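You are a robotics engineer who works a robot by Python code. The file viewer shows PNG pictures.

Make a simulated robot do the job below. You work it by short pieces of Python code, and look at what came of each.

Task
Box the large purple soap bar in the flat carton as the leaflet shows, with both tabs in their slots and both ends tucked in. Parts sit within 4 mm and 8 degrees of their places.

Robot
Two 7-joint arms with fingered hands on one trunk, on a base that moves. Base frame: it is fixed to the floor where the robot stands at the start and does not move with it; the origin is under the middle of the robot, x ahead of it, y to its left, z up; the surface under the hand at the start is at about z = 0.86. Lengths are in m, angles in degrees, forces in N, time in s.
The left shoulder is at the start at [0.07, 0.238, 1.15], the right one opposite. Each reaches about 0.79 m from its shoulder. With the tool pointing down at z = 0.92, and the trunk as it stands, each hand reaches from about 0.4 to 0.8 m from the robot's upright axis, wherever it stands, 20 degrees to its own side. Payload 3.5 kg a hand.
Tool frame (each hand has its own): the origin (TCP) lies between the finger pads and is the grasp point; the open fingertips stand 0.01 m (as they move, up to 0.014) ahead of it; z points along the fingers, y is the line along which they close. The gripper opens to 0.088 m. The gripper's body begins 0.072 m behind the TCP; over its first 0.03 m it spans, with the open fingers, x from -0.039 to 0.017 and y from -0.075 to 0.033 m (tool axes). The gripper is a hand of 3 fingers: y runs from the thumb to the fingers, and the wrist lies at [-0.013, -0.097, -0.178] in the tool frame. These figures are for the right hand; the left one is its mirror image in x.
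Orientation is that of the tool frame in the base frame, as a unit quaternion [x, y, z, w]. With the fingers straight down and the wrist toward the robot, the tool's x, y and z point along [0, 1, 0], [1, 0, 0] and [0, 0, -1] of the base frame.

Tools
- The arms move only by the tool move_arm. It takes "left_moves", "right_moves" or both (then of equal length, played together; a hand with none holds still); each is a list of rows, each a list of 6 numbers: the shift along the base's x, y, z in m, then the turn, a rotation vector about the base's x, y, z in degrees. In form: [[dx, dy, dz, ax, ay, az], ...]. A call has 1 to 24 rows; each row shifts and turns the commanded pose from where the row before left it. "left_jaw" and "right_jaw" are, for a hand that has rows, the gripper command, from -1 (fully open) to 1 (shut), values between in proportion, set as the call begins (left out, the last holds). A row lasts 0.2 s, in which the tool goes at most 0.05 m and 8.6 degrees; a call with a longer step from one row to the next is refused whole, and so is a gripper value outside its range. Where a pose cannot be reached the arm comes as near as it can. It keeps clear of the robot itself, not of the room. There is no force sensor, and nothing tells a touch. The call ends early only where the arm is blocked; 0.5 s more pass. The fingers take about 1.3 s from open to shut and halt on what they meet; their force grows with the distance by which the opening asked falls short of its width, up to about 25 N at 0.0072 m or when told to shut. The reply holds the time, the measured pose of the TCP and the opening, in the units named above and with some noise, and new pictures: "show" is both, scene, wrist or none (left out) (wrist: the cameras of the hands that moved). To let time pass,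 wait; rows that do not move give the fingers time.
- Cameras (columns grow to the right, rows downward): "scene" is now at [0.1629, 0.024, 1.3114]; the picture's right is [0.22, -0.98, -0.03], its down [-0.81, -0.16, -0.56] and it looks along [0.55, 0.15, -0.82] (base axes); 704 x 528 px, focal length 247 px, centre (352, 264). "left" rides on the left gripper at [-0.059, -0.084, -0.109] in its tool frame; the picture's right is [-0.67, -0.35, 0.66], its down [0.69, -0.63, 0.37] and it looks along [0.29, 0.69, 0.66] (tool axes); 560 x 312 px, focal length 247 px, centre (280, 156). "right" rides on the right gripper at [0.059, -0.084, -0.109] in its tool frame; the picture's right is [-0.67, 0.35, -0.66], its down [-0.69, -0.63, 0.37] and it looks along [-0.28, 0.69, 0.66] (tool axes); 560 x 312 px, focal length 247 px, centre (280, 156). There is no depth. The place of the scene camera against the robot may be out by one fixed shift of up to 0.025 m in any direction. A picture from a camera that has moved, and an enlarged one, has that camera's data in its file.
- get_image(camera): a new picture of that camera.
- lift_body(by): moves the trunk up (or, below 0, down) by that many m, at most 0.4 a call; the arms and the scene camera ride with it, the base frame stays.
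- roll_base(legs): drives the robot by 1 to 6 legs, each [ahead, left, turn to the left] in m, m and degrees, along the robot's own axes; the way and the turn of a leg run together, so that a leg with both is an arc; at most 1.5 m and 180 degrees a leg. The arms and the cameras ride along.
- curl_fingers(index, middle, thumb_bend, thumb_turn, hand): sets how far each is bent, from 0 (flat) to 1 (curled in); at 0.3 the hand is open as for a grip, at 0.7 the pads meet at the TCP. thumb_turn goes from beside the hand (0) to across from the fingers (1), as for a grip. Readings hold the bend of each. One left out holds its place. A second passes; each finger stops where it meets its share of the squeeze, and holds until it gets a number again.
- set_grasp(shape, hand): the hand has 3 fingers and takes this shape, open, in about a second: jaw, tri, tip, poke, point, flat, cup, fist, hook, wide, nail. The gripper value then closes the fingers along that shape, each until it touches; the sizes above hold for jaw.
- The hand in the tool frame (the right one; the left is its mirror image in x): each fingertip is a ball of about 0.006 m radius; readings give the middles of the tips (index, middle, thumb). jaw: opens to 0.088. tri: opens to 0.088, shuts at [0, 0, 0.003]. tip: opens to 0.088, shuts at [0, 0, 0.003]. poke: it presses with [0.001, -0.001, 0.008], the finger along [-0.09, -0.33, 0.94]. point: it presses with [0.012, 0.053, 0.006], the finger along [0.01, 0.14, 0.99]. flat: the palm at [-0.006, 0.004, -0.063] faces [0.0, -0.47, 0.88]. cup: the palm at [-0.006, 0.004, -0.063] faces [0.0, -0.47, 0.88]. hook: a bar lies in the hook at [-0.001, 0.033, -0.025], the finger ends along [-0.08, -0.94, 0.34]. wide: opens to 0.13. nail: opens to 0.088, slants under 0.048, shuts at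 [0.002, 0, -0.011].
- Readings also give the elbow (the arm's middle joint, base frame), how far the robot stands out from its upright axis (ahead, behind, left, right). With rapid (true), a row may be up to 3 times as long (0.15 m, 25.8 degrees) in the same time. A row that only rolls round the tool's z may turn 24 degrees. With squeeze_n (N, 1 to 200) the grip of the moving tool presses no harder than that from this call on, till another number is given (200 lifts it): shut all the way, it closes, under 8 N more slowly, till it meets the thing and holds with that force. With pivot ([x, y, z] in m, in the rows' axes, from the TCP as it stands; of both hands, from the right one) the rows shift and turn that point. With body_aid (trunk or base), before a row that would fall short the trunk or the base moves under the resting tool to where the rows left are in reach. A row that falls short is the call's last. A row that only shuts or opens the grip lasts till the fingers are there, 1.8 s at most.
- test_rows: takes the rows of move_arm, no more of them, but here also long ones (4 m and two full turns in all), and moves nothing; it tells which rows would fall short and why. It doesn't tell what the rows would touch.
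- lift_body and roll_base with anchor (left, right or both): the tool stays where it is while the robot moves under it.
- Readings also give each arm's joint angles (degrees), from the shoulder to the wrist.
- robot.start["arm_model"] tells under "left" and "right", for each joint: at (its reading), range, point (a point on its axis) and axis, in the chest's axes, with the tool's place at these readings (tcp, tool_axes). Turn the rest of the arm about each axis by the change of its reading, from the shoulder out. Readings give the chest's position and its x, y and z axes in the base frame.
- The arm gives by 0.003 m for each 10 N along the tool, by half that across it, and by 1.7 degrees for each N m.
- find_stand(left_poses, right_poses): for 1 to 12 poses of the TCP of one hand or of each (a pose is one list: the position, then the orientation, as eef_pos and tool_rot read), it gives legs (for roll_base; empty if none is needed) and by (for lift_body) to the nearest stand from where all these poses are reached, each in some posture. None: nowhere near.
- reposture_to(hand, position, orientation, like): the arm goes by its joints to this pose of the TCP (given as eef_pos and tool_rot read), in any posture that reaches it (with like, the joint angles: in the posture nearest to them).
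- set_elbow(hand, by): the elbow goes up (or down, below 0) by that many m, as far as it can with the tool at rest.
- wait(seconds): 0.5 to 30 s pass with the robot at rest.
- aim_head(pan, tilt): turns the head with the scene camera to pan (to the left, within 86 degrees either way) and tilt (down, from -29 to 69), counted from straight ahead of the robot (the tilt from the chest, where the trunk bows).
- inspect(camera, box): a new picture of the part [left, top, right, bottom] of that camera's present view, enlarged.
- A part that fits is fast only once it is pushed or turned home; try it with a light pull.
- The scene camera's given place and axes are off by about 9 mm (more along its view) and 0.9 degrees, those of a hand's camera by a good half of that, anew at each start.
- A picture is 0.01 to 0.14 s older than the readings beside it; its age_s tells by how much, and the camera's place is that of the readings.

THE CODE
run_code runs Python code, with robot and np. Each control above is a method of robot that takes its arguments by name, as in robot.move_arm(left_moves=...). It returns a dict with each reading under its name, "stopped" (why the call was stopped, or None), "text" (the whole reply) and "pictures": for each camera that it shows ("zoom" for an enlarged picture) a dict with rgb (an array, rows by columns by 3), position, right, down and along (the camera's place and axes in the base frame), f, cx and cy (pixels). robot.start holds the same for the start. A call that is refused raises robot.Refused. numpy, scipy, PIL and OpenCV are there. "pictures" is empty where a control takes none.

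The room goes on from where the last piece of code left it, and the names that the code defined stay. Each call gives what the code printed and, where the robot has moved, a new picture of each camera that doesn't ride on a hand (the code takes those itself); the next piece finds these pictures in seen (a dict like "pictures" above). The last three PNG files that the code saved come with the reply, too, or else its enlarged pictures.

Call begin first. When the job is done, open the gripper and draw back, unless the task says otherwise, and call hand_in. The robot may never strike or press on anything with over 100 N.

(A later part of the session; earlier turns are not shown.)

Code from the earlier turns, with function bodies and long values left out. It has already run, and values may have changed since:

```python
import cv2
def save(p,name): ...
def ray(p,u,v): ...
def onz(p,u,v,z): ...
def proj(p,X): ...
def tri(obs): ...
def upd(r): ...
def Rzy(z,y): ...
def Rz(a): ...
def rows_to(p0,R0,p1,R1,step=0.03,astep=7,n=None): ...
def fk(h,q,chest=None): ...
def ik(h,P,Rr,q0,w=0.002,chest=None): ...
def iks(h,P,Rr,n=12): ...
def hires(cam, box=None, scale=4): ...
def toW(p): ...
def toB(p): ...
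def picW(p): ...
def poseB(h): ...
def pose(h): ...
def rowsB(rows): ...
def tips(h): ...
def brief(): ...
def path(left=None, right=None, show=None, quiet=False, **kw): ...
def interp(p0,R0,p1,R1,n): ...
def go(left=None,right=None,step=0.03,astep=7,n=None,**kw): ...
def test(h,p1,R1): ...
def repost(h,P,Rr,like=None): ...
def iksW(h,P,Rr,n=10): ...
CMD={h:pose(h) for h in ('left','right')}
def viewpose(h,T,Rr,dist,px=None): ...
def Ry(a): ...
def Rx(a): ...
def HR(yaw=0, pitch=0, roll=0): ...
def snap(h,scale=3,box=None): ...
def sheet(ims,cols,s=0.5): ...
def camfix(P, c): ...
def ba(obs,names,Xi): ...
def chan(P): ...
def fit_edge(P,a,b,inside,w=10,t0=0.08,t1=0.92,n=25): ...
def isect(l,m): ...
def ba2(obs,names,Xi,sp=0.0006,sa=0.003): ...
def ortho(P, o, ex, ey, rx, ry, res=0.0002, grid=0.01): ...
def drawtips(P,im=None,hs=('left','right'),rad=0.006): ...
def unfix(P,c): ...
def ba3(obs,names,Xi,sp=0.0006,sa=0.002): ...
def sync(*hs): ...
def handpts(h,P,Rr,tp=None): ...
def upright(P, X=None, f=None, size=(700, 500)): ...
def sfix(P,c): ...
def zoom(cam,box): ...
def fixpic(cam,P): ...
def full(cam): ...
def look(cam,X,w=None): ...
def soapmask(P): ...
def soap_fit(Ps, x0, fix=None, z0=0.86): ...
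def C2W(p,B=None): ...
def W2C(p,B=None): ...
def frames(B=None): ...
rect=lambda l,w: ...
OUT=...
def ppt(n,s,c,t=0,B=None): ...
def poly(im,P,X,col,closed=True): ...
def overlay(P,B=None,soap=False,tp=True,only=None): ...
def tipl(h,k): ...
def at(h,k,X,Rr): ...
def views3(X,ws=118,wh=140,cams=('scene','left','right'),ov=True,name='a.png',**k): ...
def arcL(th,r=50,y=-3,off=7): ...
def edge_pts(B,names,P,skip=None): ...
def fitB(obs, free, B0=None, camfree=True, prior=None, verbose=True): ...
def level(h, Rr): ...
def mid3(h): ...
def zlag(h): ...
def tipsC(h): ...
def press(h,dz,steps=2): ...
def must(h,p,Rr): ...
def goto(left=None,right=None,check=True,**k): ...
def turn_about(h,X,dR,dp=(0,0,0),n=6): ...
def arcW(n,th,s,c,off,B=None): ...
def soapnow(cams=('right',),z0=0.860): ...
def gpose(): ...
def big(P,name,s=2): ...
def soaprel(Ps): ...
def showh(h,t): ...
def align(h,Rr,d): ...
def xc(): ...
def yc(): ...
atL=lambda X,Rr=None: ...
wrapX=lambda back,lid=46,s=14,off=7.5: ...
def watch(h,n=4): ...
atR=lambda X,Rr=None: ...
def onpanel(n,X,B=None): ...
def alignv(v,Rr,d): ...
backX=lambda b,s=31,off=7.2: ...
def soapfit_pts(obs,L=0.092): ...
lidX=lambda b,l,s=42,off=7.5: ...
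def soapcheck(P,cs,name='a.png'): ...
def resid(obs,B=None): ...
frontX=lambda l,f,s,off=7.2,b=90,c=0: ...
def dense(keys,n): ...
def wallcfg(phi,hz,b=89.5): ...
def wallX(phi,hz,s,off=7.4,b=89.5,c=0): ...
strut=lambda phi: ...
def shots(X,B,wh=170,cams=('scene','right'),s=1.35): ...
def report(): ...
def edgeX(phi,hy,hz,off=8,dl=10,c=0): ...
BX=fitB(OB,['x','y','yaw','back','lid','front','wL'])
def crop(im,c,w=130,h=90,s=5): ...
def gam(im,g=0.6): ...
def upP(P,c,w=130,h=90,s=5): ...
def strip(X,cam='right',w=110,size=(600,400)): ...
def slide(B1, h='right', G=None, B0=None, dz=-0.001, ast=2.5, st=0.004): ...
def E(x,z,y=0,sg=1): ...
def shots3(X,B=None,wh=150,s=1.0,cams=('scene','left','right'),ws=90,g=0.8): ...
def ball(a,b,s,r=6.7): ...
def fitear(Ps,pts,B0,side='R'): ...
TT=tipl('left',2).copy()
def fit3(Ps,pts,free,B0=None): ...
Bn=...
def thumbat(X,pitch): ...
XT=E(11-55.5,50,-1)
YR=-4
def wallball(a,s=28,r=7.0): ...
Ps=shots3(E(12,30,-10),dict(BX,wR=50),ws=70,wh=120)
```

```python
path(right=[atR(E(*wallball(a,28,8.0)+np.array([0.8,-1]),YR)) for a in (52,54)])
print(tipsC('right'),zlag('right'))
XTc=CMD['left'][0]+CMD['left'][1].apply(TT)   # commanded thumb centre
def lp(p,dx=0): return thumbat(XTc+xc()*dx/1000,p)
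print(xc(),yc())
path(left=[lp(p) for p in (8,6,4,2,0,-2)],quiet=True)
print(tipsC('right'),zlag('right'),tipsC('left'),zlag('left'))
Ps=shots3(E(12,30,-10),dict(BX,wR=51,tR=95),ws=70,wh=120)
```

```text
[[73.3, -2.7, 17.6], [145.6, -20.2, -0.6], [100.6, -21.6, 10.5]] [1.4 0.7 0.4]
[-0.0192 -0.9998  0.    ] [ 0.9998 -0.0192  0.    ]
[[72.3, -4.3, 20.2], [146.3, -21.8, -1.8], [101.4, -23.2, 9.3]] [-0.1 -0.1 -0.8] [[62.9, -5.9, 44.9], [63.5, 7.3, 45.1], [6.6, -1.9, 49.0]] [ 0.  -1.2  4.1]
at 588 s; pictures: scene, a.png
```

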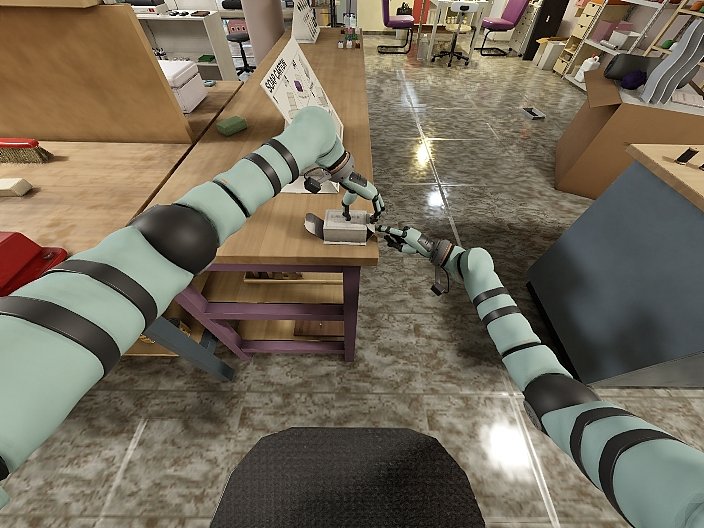

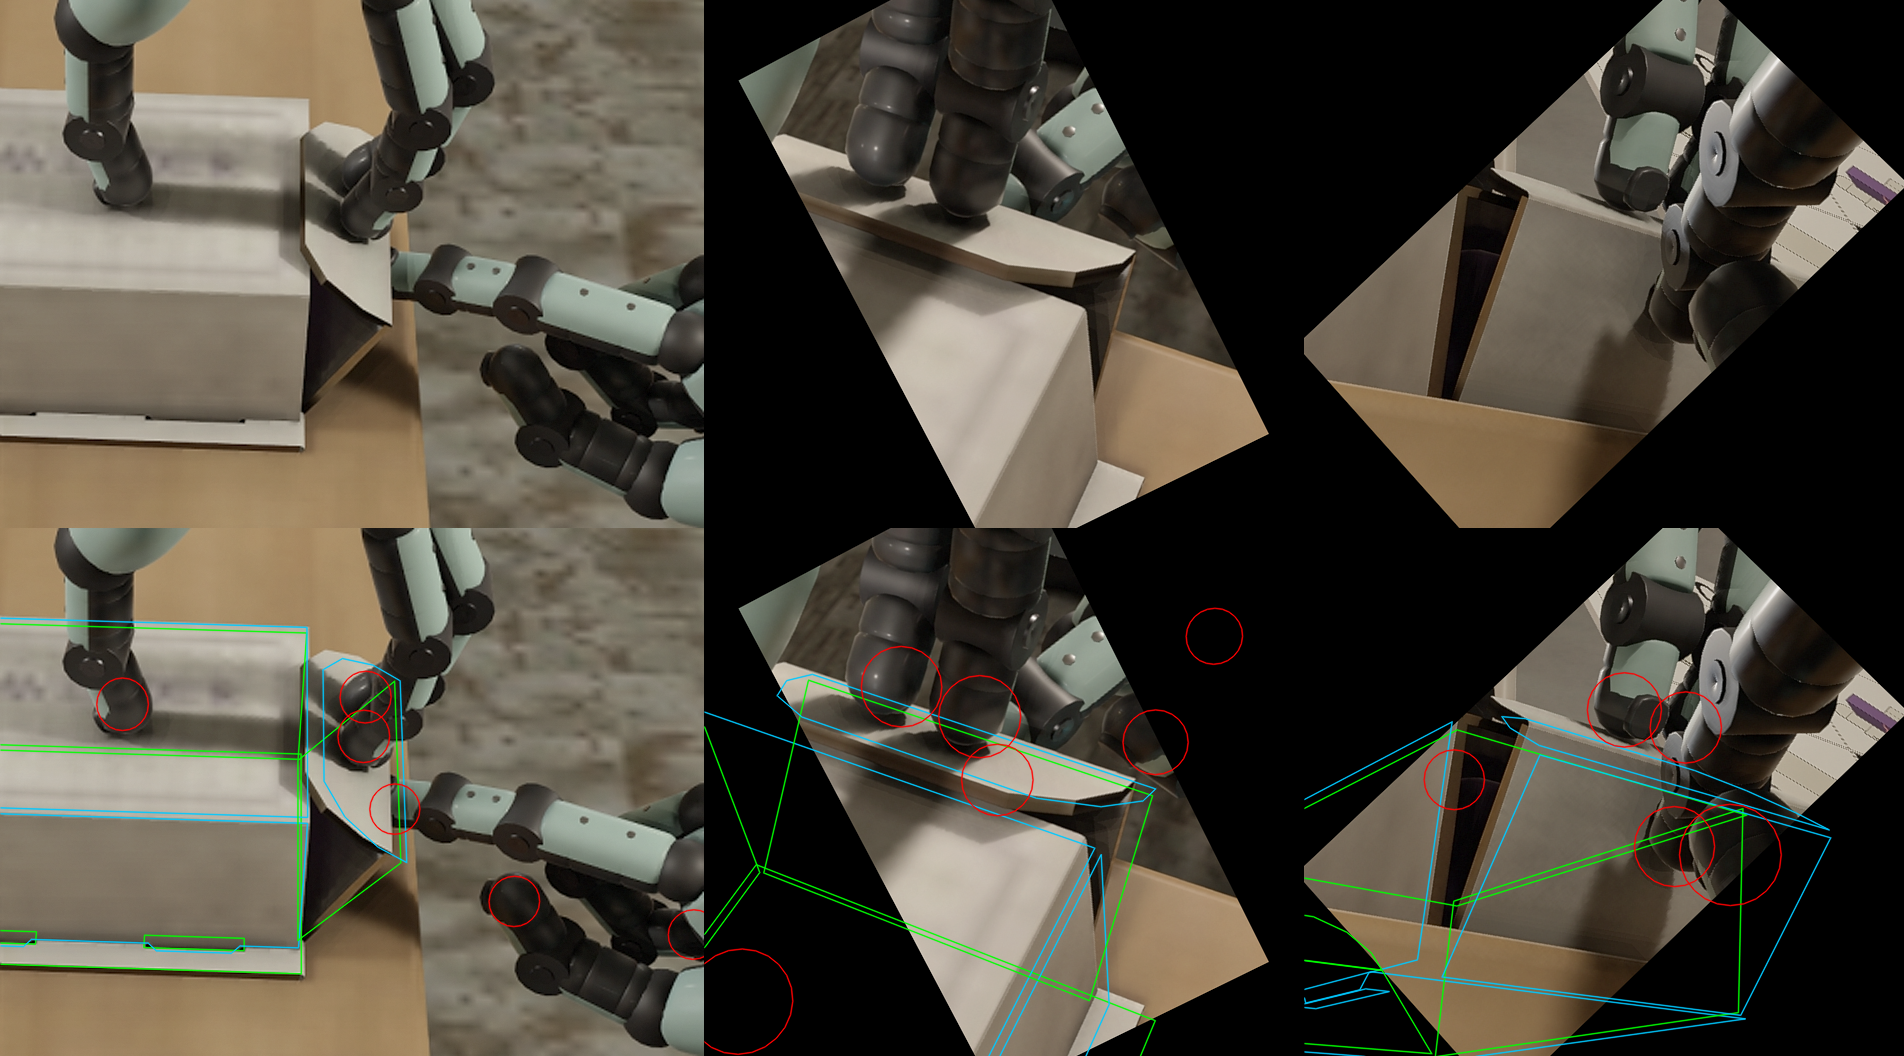

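```python
Bq=fit3(Ps,{'scene':[('tR',0,-31,-1,392,324),('tR',24,-19,-1,306,246),('tR',24,19,-1,306,134)],'right':[('wR',35.5,-31,-1,1527,198)],'left':[('tR',24,-19,-1,1005,266),('tR',0,-31,-1,1135,251)]},['wR','tR'],dict(BX,wR=59))
path(right=[atR(E(*wallball(a,27,8.0)+np.array([0.8,-1]),YR)) for a in (51,48,45,44)])
print(tipsC('right'),zlag('right'),tipsC('left'),zlag('left'))
Ps=shots3(E(12,30,-10),dict(BX,wR=48,tR=95),ws=70,wh=120)
```

```text
{'x': 0.0249, 'y': -0.1505, 'yaw': -91.1, 'back': 85.1, 'lid': 94.5, 'front': 84.4, 'wR': 58.2, 'tR': 89.9, 'wL': 41.8, 'tL': -0.7} cam [-0.1  0.1 -0.1 -0.1  0.3 -2.4 -2.6  0.3 -1.7] rms 3.38 max 10.6
[[75.2, -4.0, 13.3], [148.0, -20.9, -5.5], [103.0, -22.4, 5.7]] [0.8 0.4 0.5] [[64.0, -4.6, 45.5], [64.6, 8.6, 45.7], [8.1, -0.4, 47.8]] [ 1.4 -2.3  4.7]
at 590 s; pictures: scene, a.png
```

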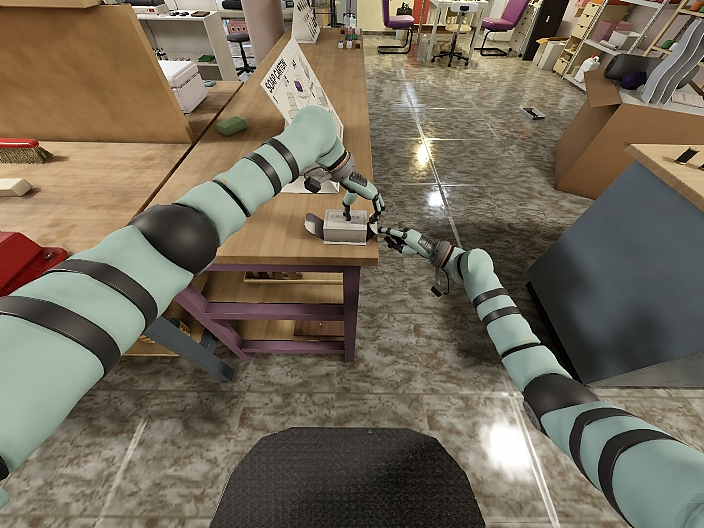

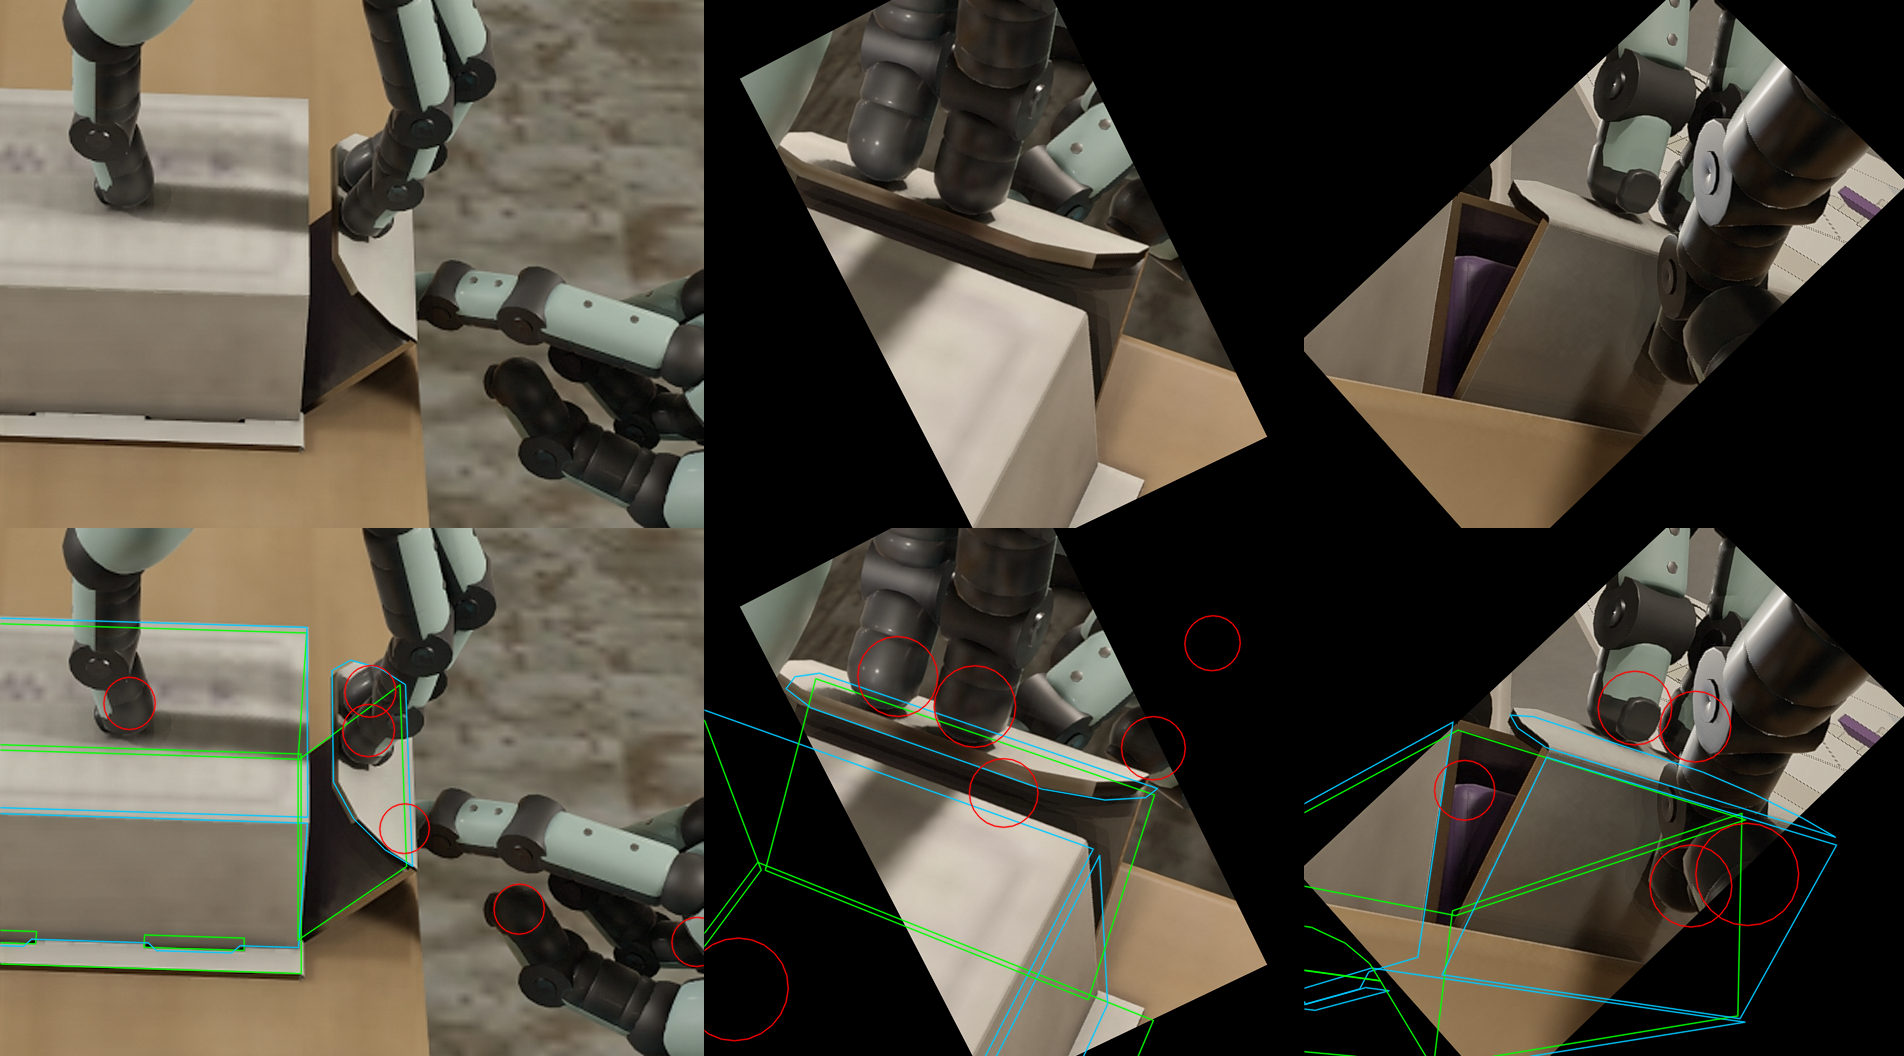

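```python
path(left=[lp(p,dx) for p,dx in ((-3.5,-0.4),(-5,-0.8),(-6.5,-1.2),(-8,-1.6),(-8.8,-2))],quiet=True)
print(tipsC('right'),zlag('right'),tipsC('left'),zlag('left'))
Ps=shots3(E(12,30,-10),dict(BX,wR=47,tR=110),ws=70,wh=120)
```

```text
[[75.5, -3.7, 13.1], [148.2, -20.6, -5.7], [103.3, -22.1, 5.5]] [1.1 0.2 0.3] [[59.9, -5.5, 38.1], [61.3, 8.3, 37.2], [4.7, -1.1, 46.6]] [ 0.6 -0.8  3.6]
at 591 s; pictures: scene, a.png
```

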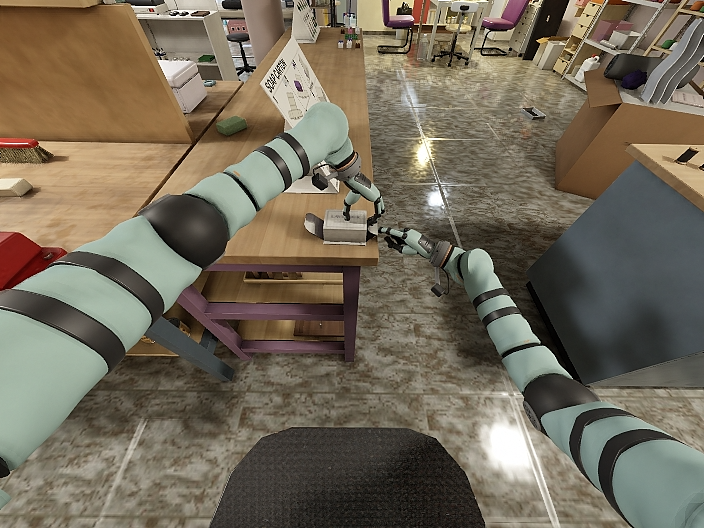

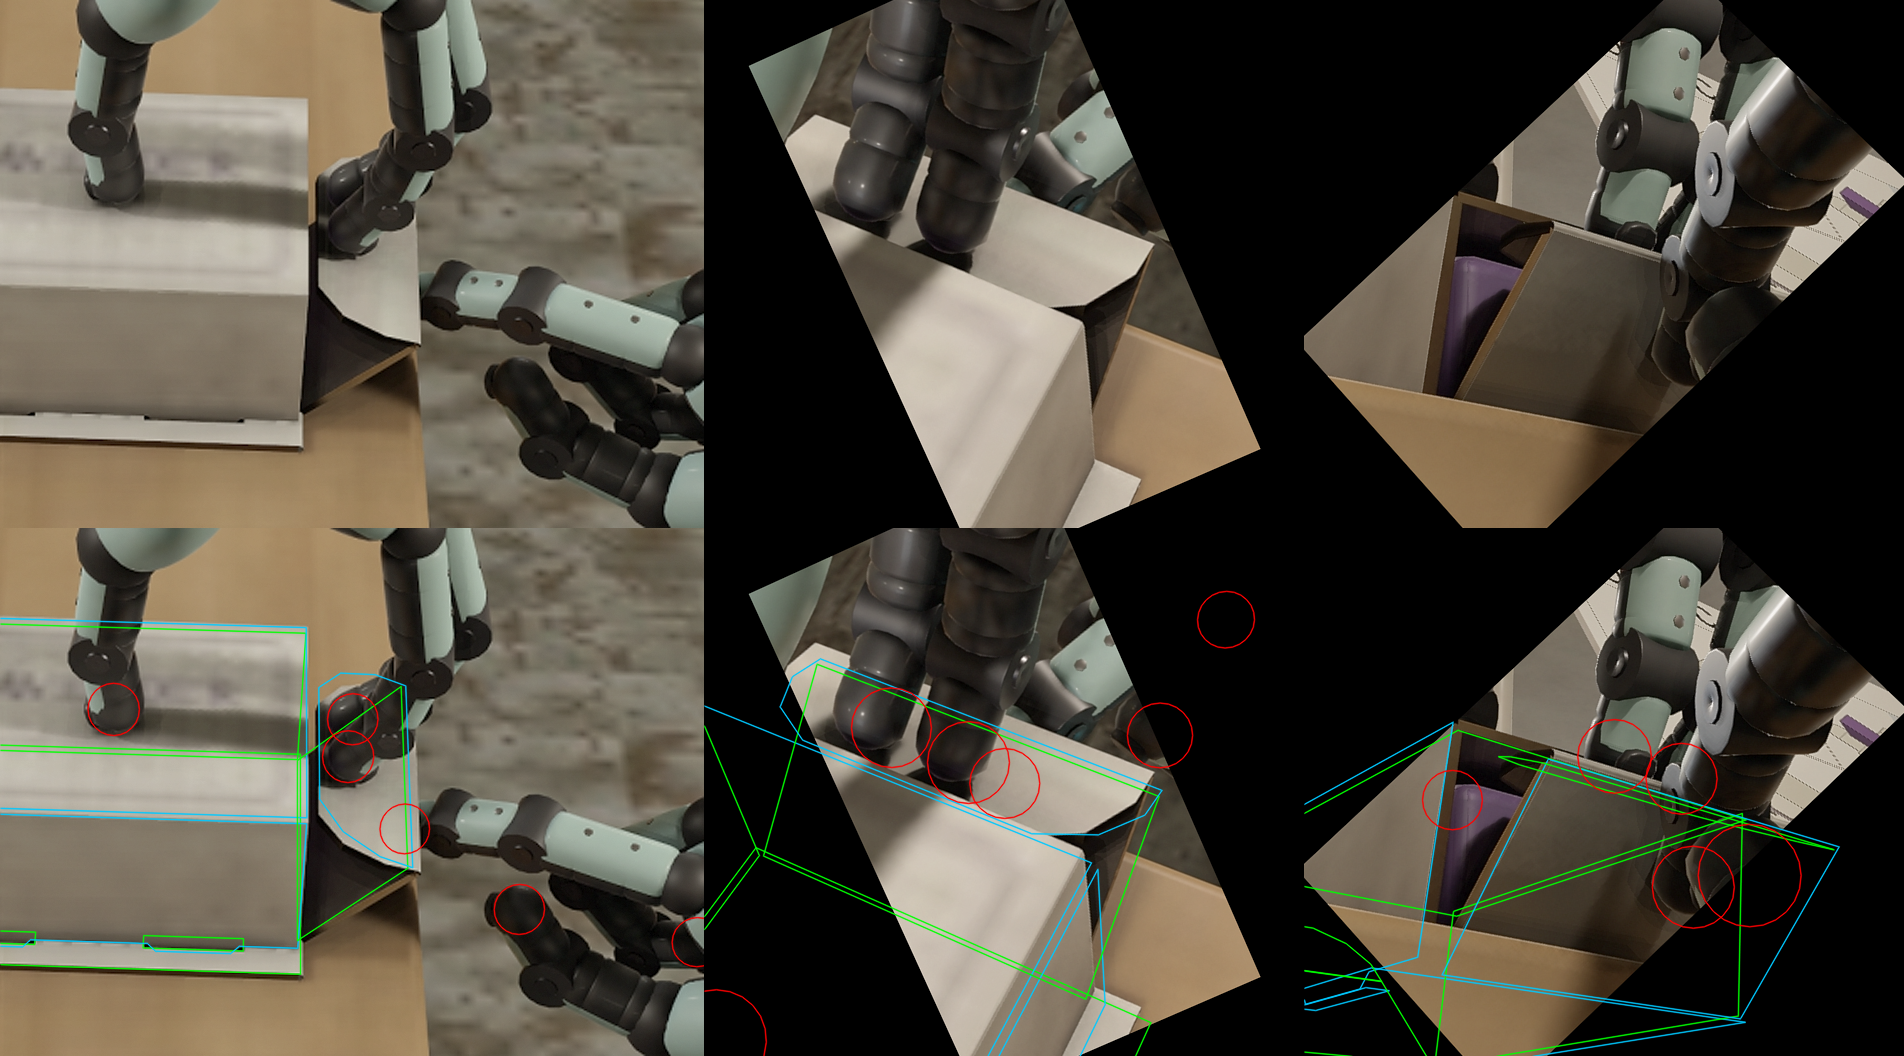

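```python
path(left=[lp(p,dx) for p,dx in ((-8,-2),(-7,-2))],quiet=True)
print(tipsC('left'))
path(right=[atR(E(*wallball(a,27,8.0)+np.array([0.8,-1]),YR)) for a in (46,48,50,52,54,56)])
print(tipsC('right'),zlag('right'),tipsC('left'),zlag('left'))
Ps=shots3(E(12,30,-10),dict(BX,wR=57,tR=108),ws=70,wh=120)
```

```text
[[60.7, -5.5, 39.2], [61.6, 8.3, 39.5], [5.4, 0.0, 45.4]]
[[72.4, -3.5, 17.9], [145.3, -21.2, -0.3], [100.3, -22.6, 10.9]] [ 0.4 -0.1  0.8] [[60.5, -5.6, 39.0], [60.9, 7.9, 39.0], [4.6, 0.2, 47.4]] [ 0.4 -1.2  2.9]
at 594 s; pictures: scene, a.png
```

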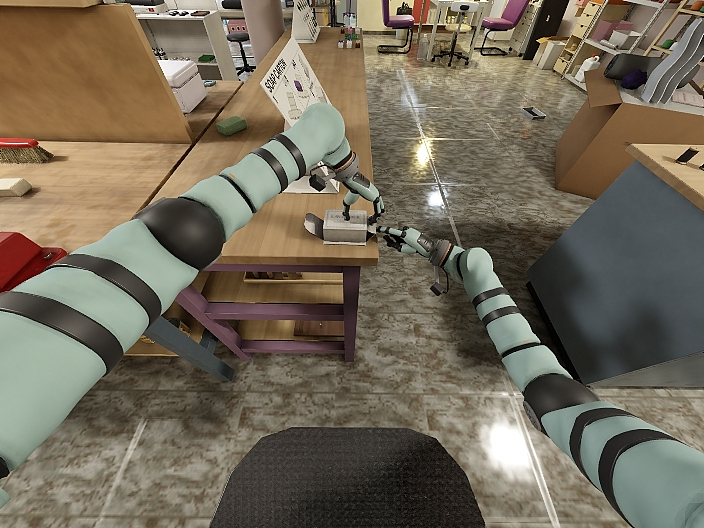

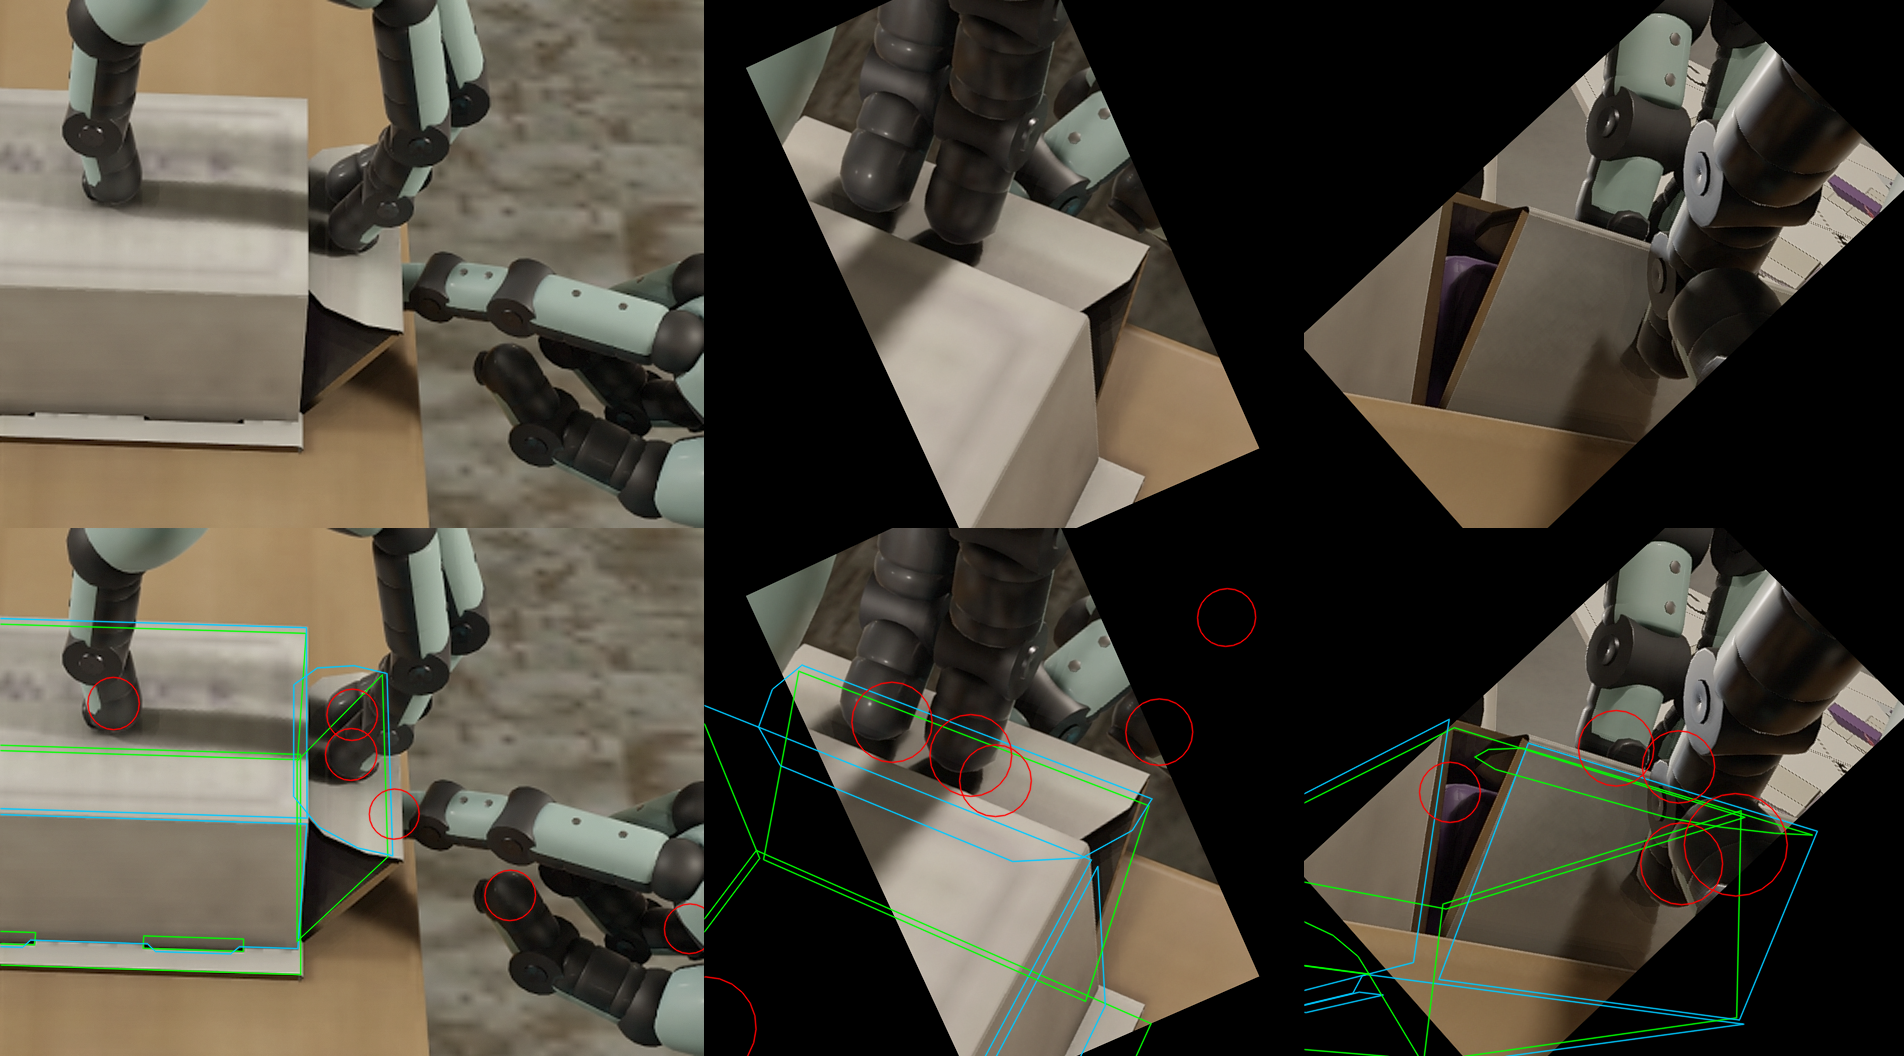

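```python
path(right=[atR(E(*wallball(a,27,8.0)+np.array([0.8,-1]),YR)) for a in (58,60,62,63)],left=[lp(p,-2) for p in (-7,-6.6,-6.2,-5.8)],quiet=True)
print(tipsC('right'),zlag('right'),tipsC('left'),zlag('left'))
Ps=shots3(E(12,30,-10),dict(BX,wR=61,tR=108),ws=70,wh=120)
```

```text
[[70.1, -2.4, 20.5], [142.7, -19.0, -0.3], [97.7, -20.6, 10.9]] [ 2.5  0.1 -1.7] [[61.6, -3.5, 41.1], [60.2, 9.9, 41.2], [3.5, 0.7, 47.7]] [ 2.5 -0.3  3.9]
at 595 s; pictures: scene, a.png
```

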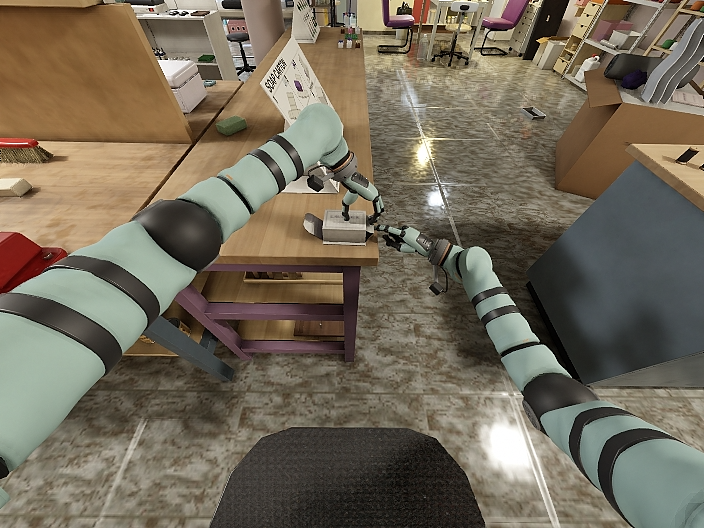

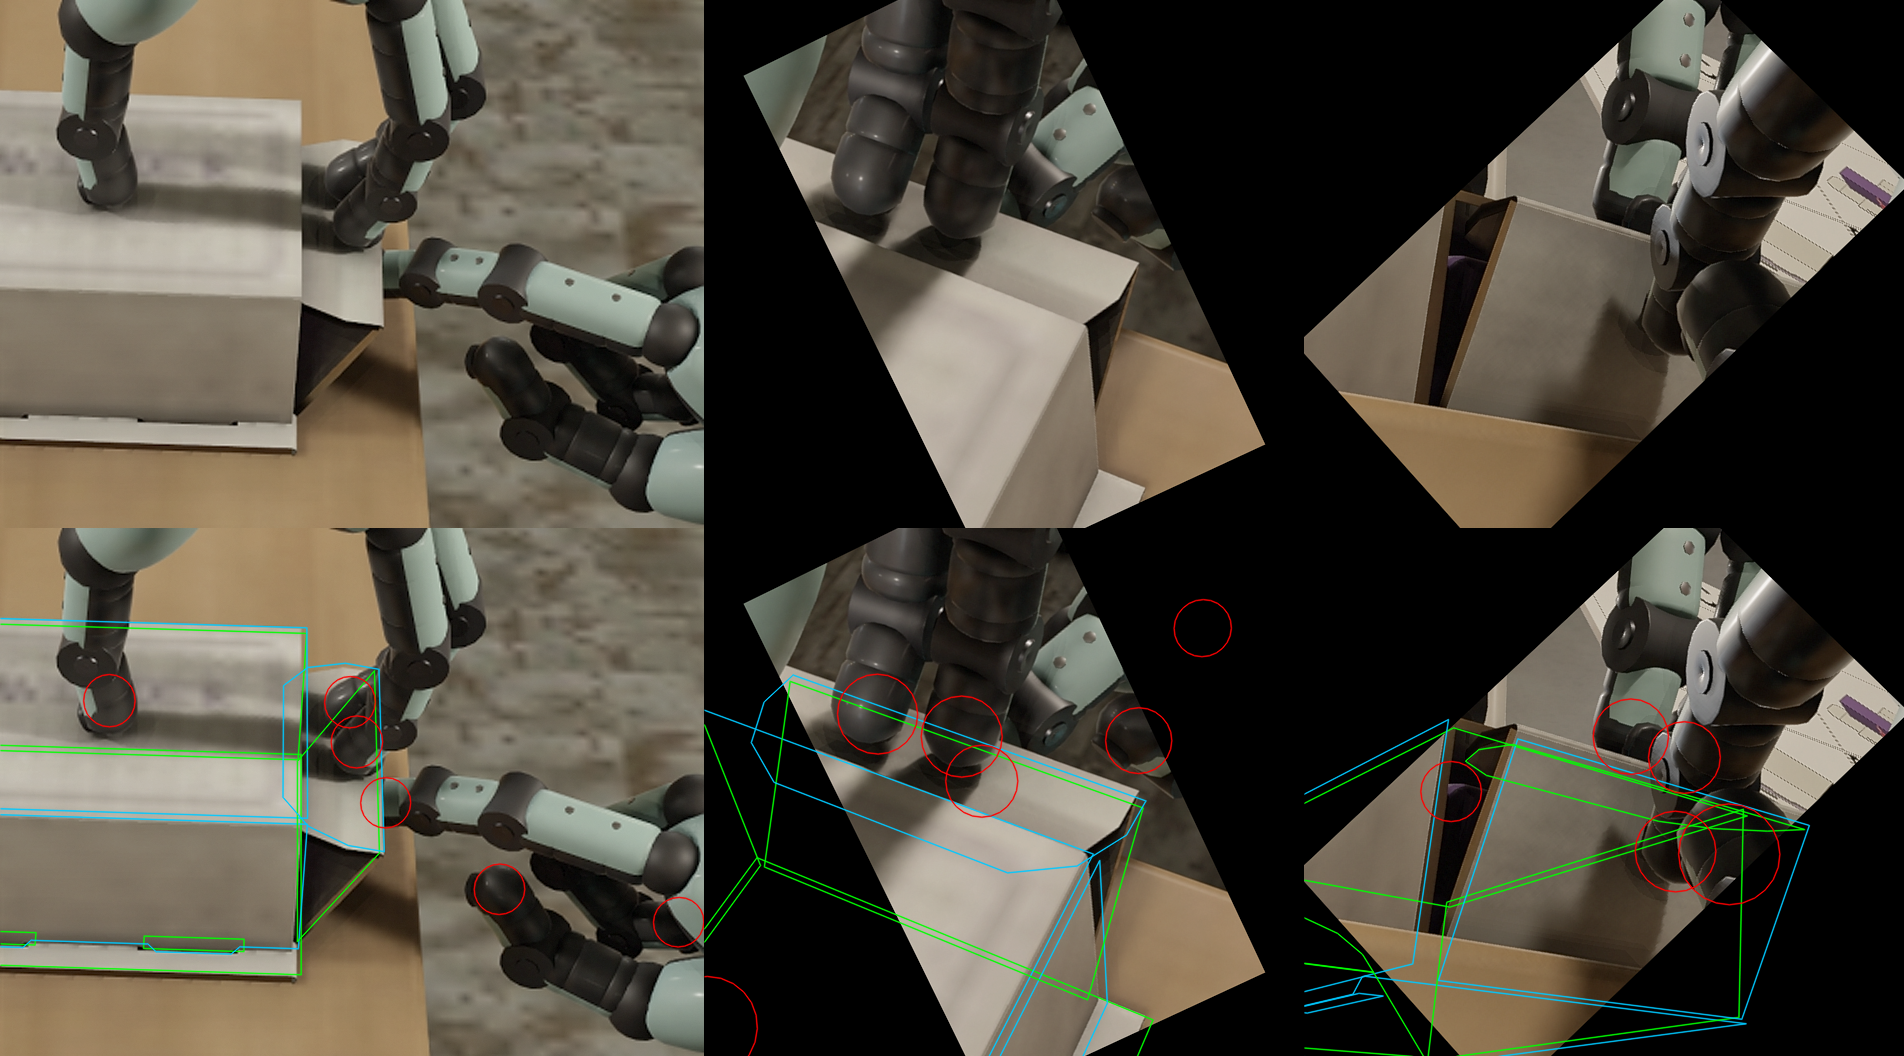

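```python
XTc=XTc+[0,0,-0.001]
path(left=[lp(p,dx) for p,dx in ((-4.5,-2),(-3,-2.2),(-1,-2.4),(1,-2.6),(3,-2.8),(5,-3))],quiet=True)
print(tipsC('left'),zlag('left'))
BX['y']+=0.0014
path(right=[atR(E(*wallball(a,27,8.0)+np.array([0.8,-0.5]),YR)) for a in (64,66,68,70,72,74)],quiet=True)
print(tipsC('right'),zlag('right'),tipsC('left'),zlag('left'))
Ps=shots3(E(5,30,-15),dict(BX,wR=72,tR=99),ws=70,wh=120)
```

```text
[[58.8, -5.5, 50.9], [58.8, 7.9, 51.3], [1.6, -1.0, 47.3]] [0.3 0.6 4.1]
[[68.5, -2.7, 22.8], [140.4, -20.6, 5.5], [95.4, -21.9, 16.7]] [ 1.2 -1.9  0.3] [[60.1, -5.7, 53.2], [60.1, 7.7, 53.6], [2.9, -1.6, 48.8]] [0.1 0.8 6.5]
at 598 s; pictures: scene, a.png
```

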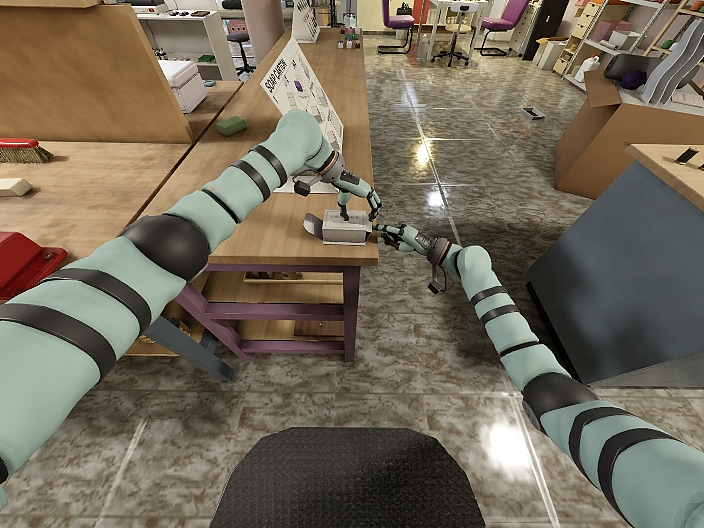

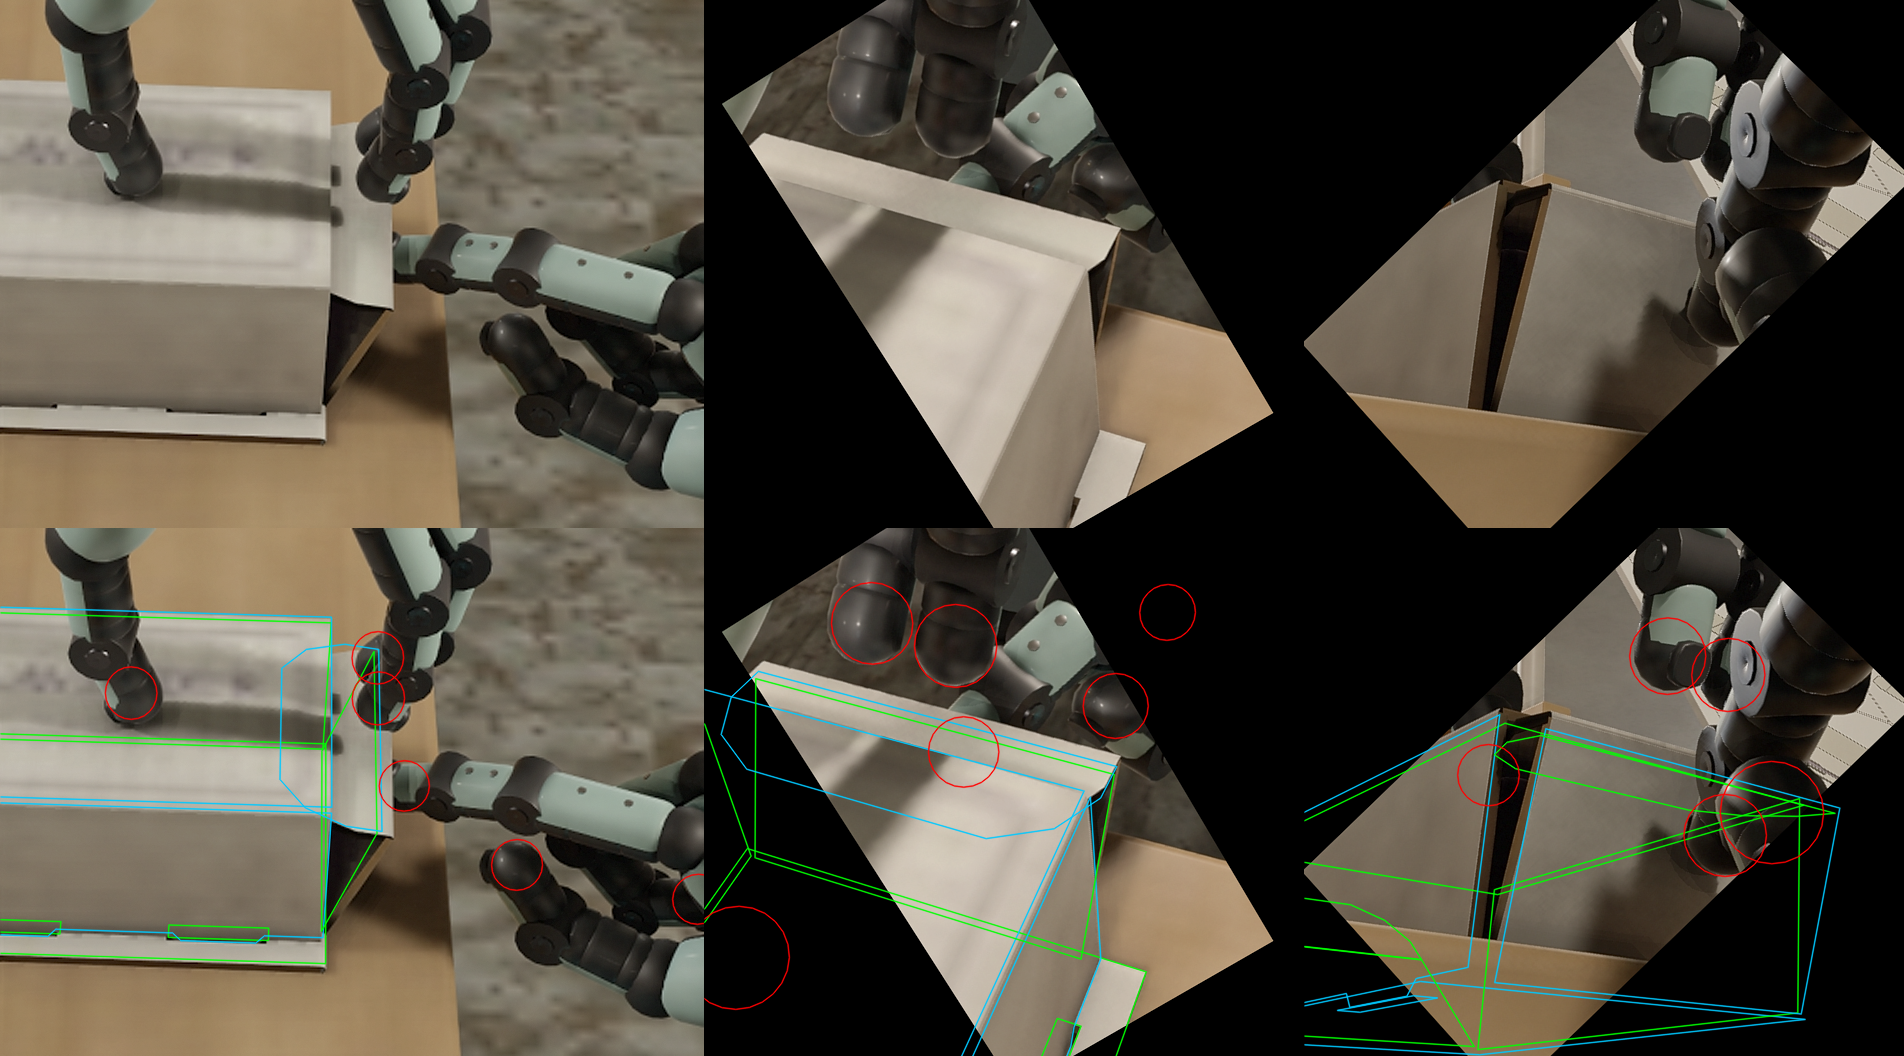

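```python
XTc=XTc-yc()*0.0015
path(left=[lp(5,-3)]*2,quiet=True)
path(right=[atR(E(*wallball(a,27,8.0)+np.array([0.5,0]),YR)) for a in (76,78,80,82,84)],quiet=True)
print(tipsC('right'),zlag('right'),tipsC('left'),zlag('left'))
Ps=shots3(E(5,30,-15),dict(BX,wR=80,tR=95),ws=70,wh=120)
```

```text
[[64.2, -2.8, 23.8], [135.7, -20.4, 7.1], [90.7, -21.9, 18.2]] [ 1.1 -1.8 -1. ] [[60.0, -6.7, 52.8], [60.0, 6.7, 53.2], [2.1, -2.8, 47.9]] [0.6 0.8 6.1]
at 600 s; pictures: scene, a.png
```

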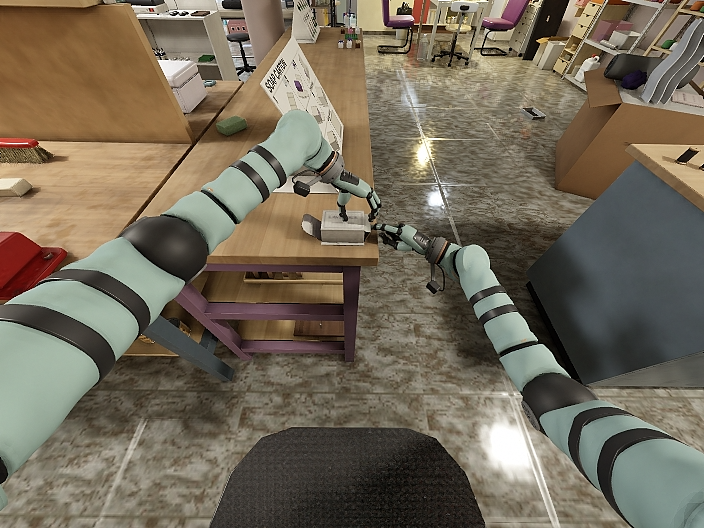

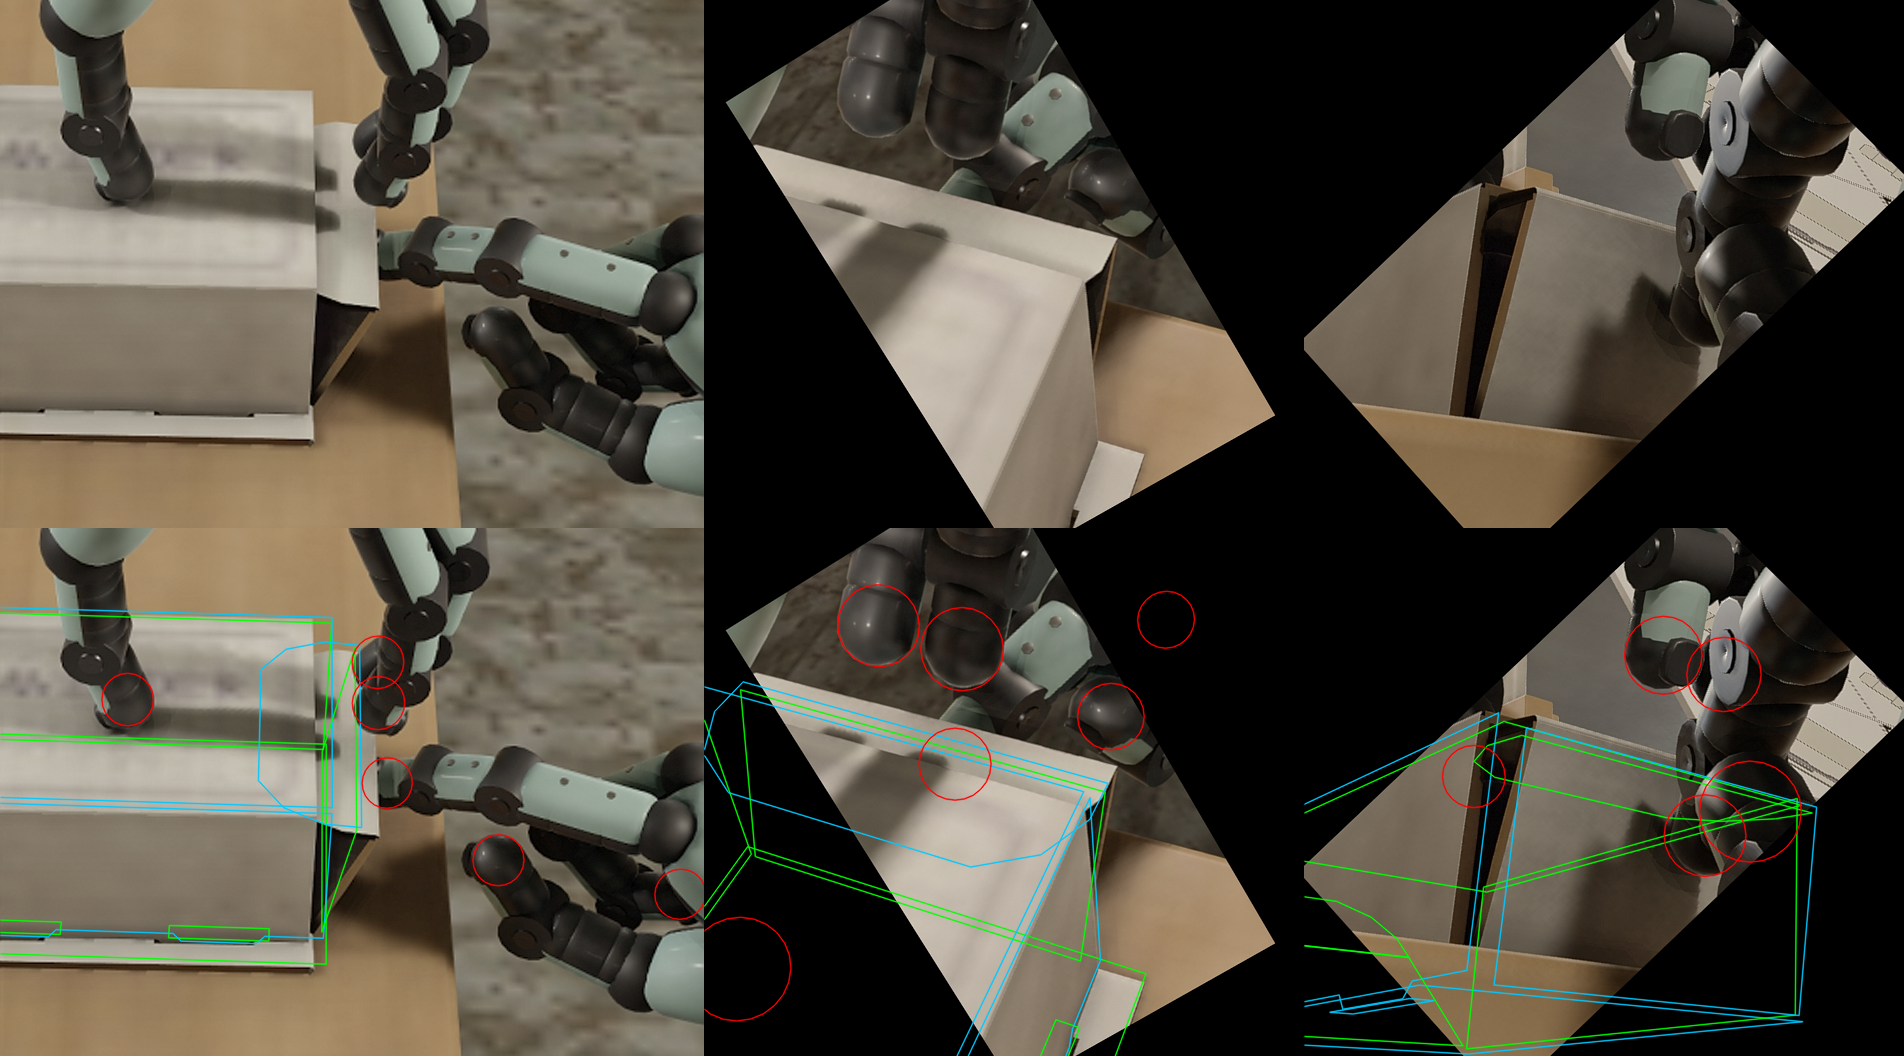

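```python
print(OUT['tR'])
Bn=fit3(Ps,{'scene':[('lid',-1,50,-1,312,91),('lid',66.7,50,-1,317,289),('base',-42,50.7,1,313,439),('tR',0,-31,-1,379,307)],'left':[('lid',66.7,50,-1,1085,277),('base',-42,50.7,1,1144,454),('front',38,50,-1,1098,441),('tR',0,-31,-1,1116,239)],'right':[('lid',66.7,50,-1,1481,184),('wR',35.5,-31,-1,1536,190)]},['x','y','yaw','back','lid','front','wR'],dict(BX,wR=68,tR=100,y=BX['y']+0.004))
BX.update(Bn)
go(right=(CMD['right'][0]+xc()*0.002,None),n=2,quiet=True);print(tipsC('right'),zlag('right'))
X=E(2,35,-29)
ims=[]
for c in ('left','right'):
    Pq=upright(look(c,X,50),X,size=(700,600));ims.append(gam(Pq['rgb'],0.55))
Pq=look('scene',X,40);ims.append(cv2.resize(gam(Pq['rgb'],0.7),(800,600)))
save(np.hstack(ims),'a.png')
```

```text
[[(0, -31), (8.5, -31), (18, -27), (24, -19), (24, 19), (18, 27), (8.5, 31), (0, 31)]]
{'x': 0.0227, 'y': -0.1456, 'yaw': -89.7, 'back': 84.7, 'lid': 95.8, 'front': 83.1, 'wR': 68.6, 'tR': 100.0, 'wL': 41.8, 'tL': -0.7} cam [ 0.1 -0.3  0.1 -0.7  0.5 -0.7  0.4 -0.1 -0.9] rms 1.94 max 8.6
[[67.7, -0.9, 26.3], [140.3, -20.9, 7.6], [95.4, -21.2, 18.9]] [ 1.8 -1.5 -0.4]
at 601 s; pictures: scene
```

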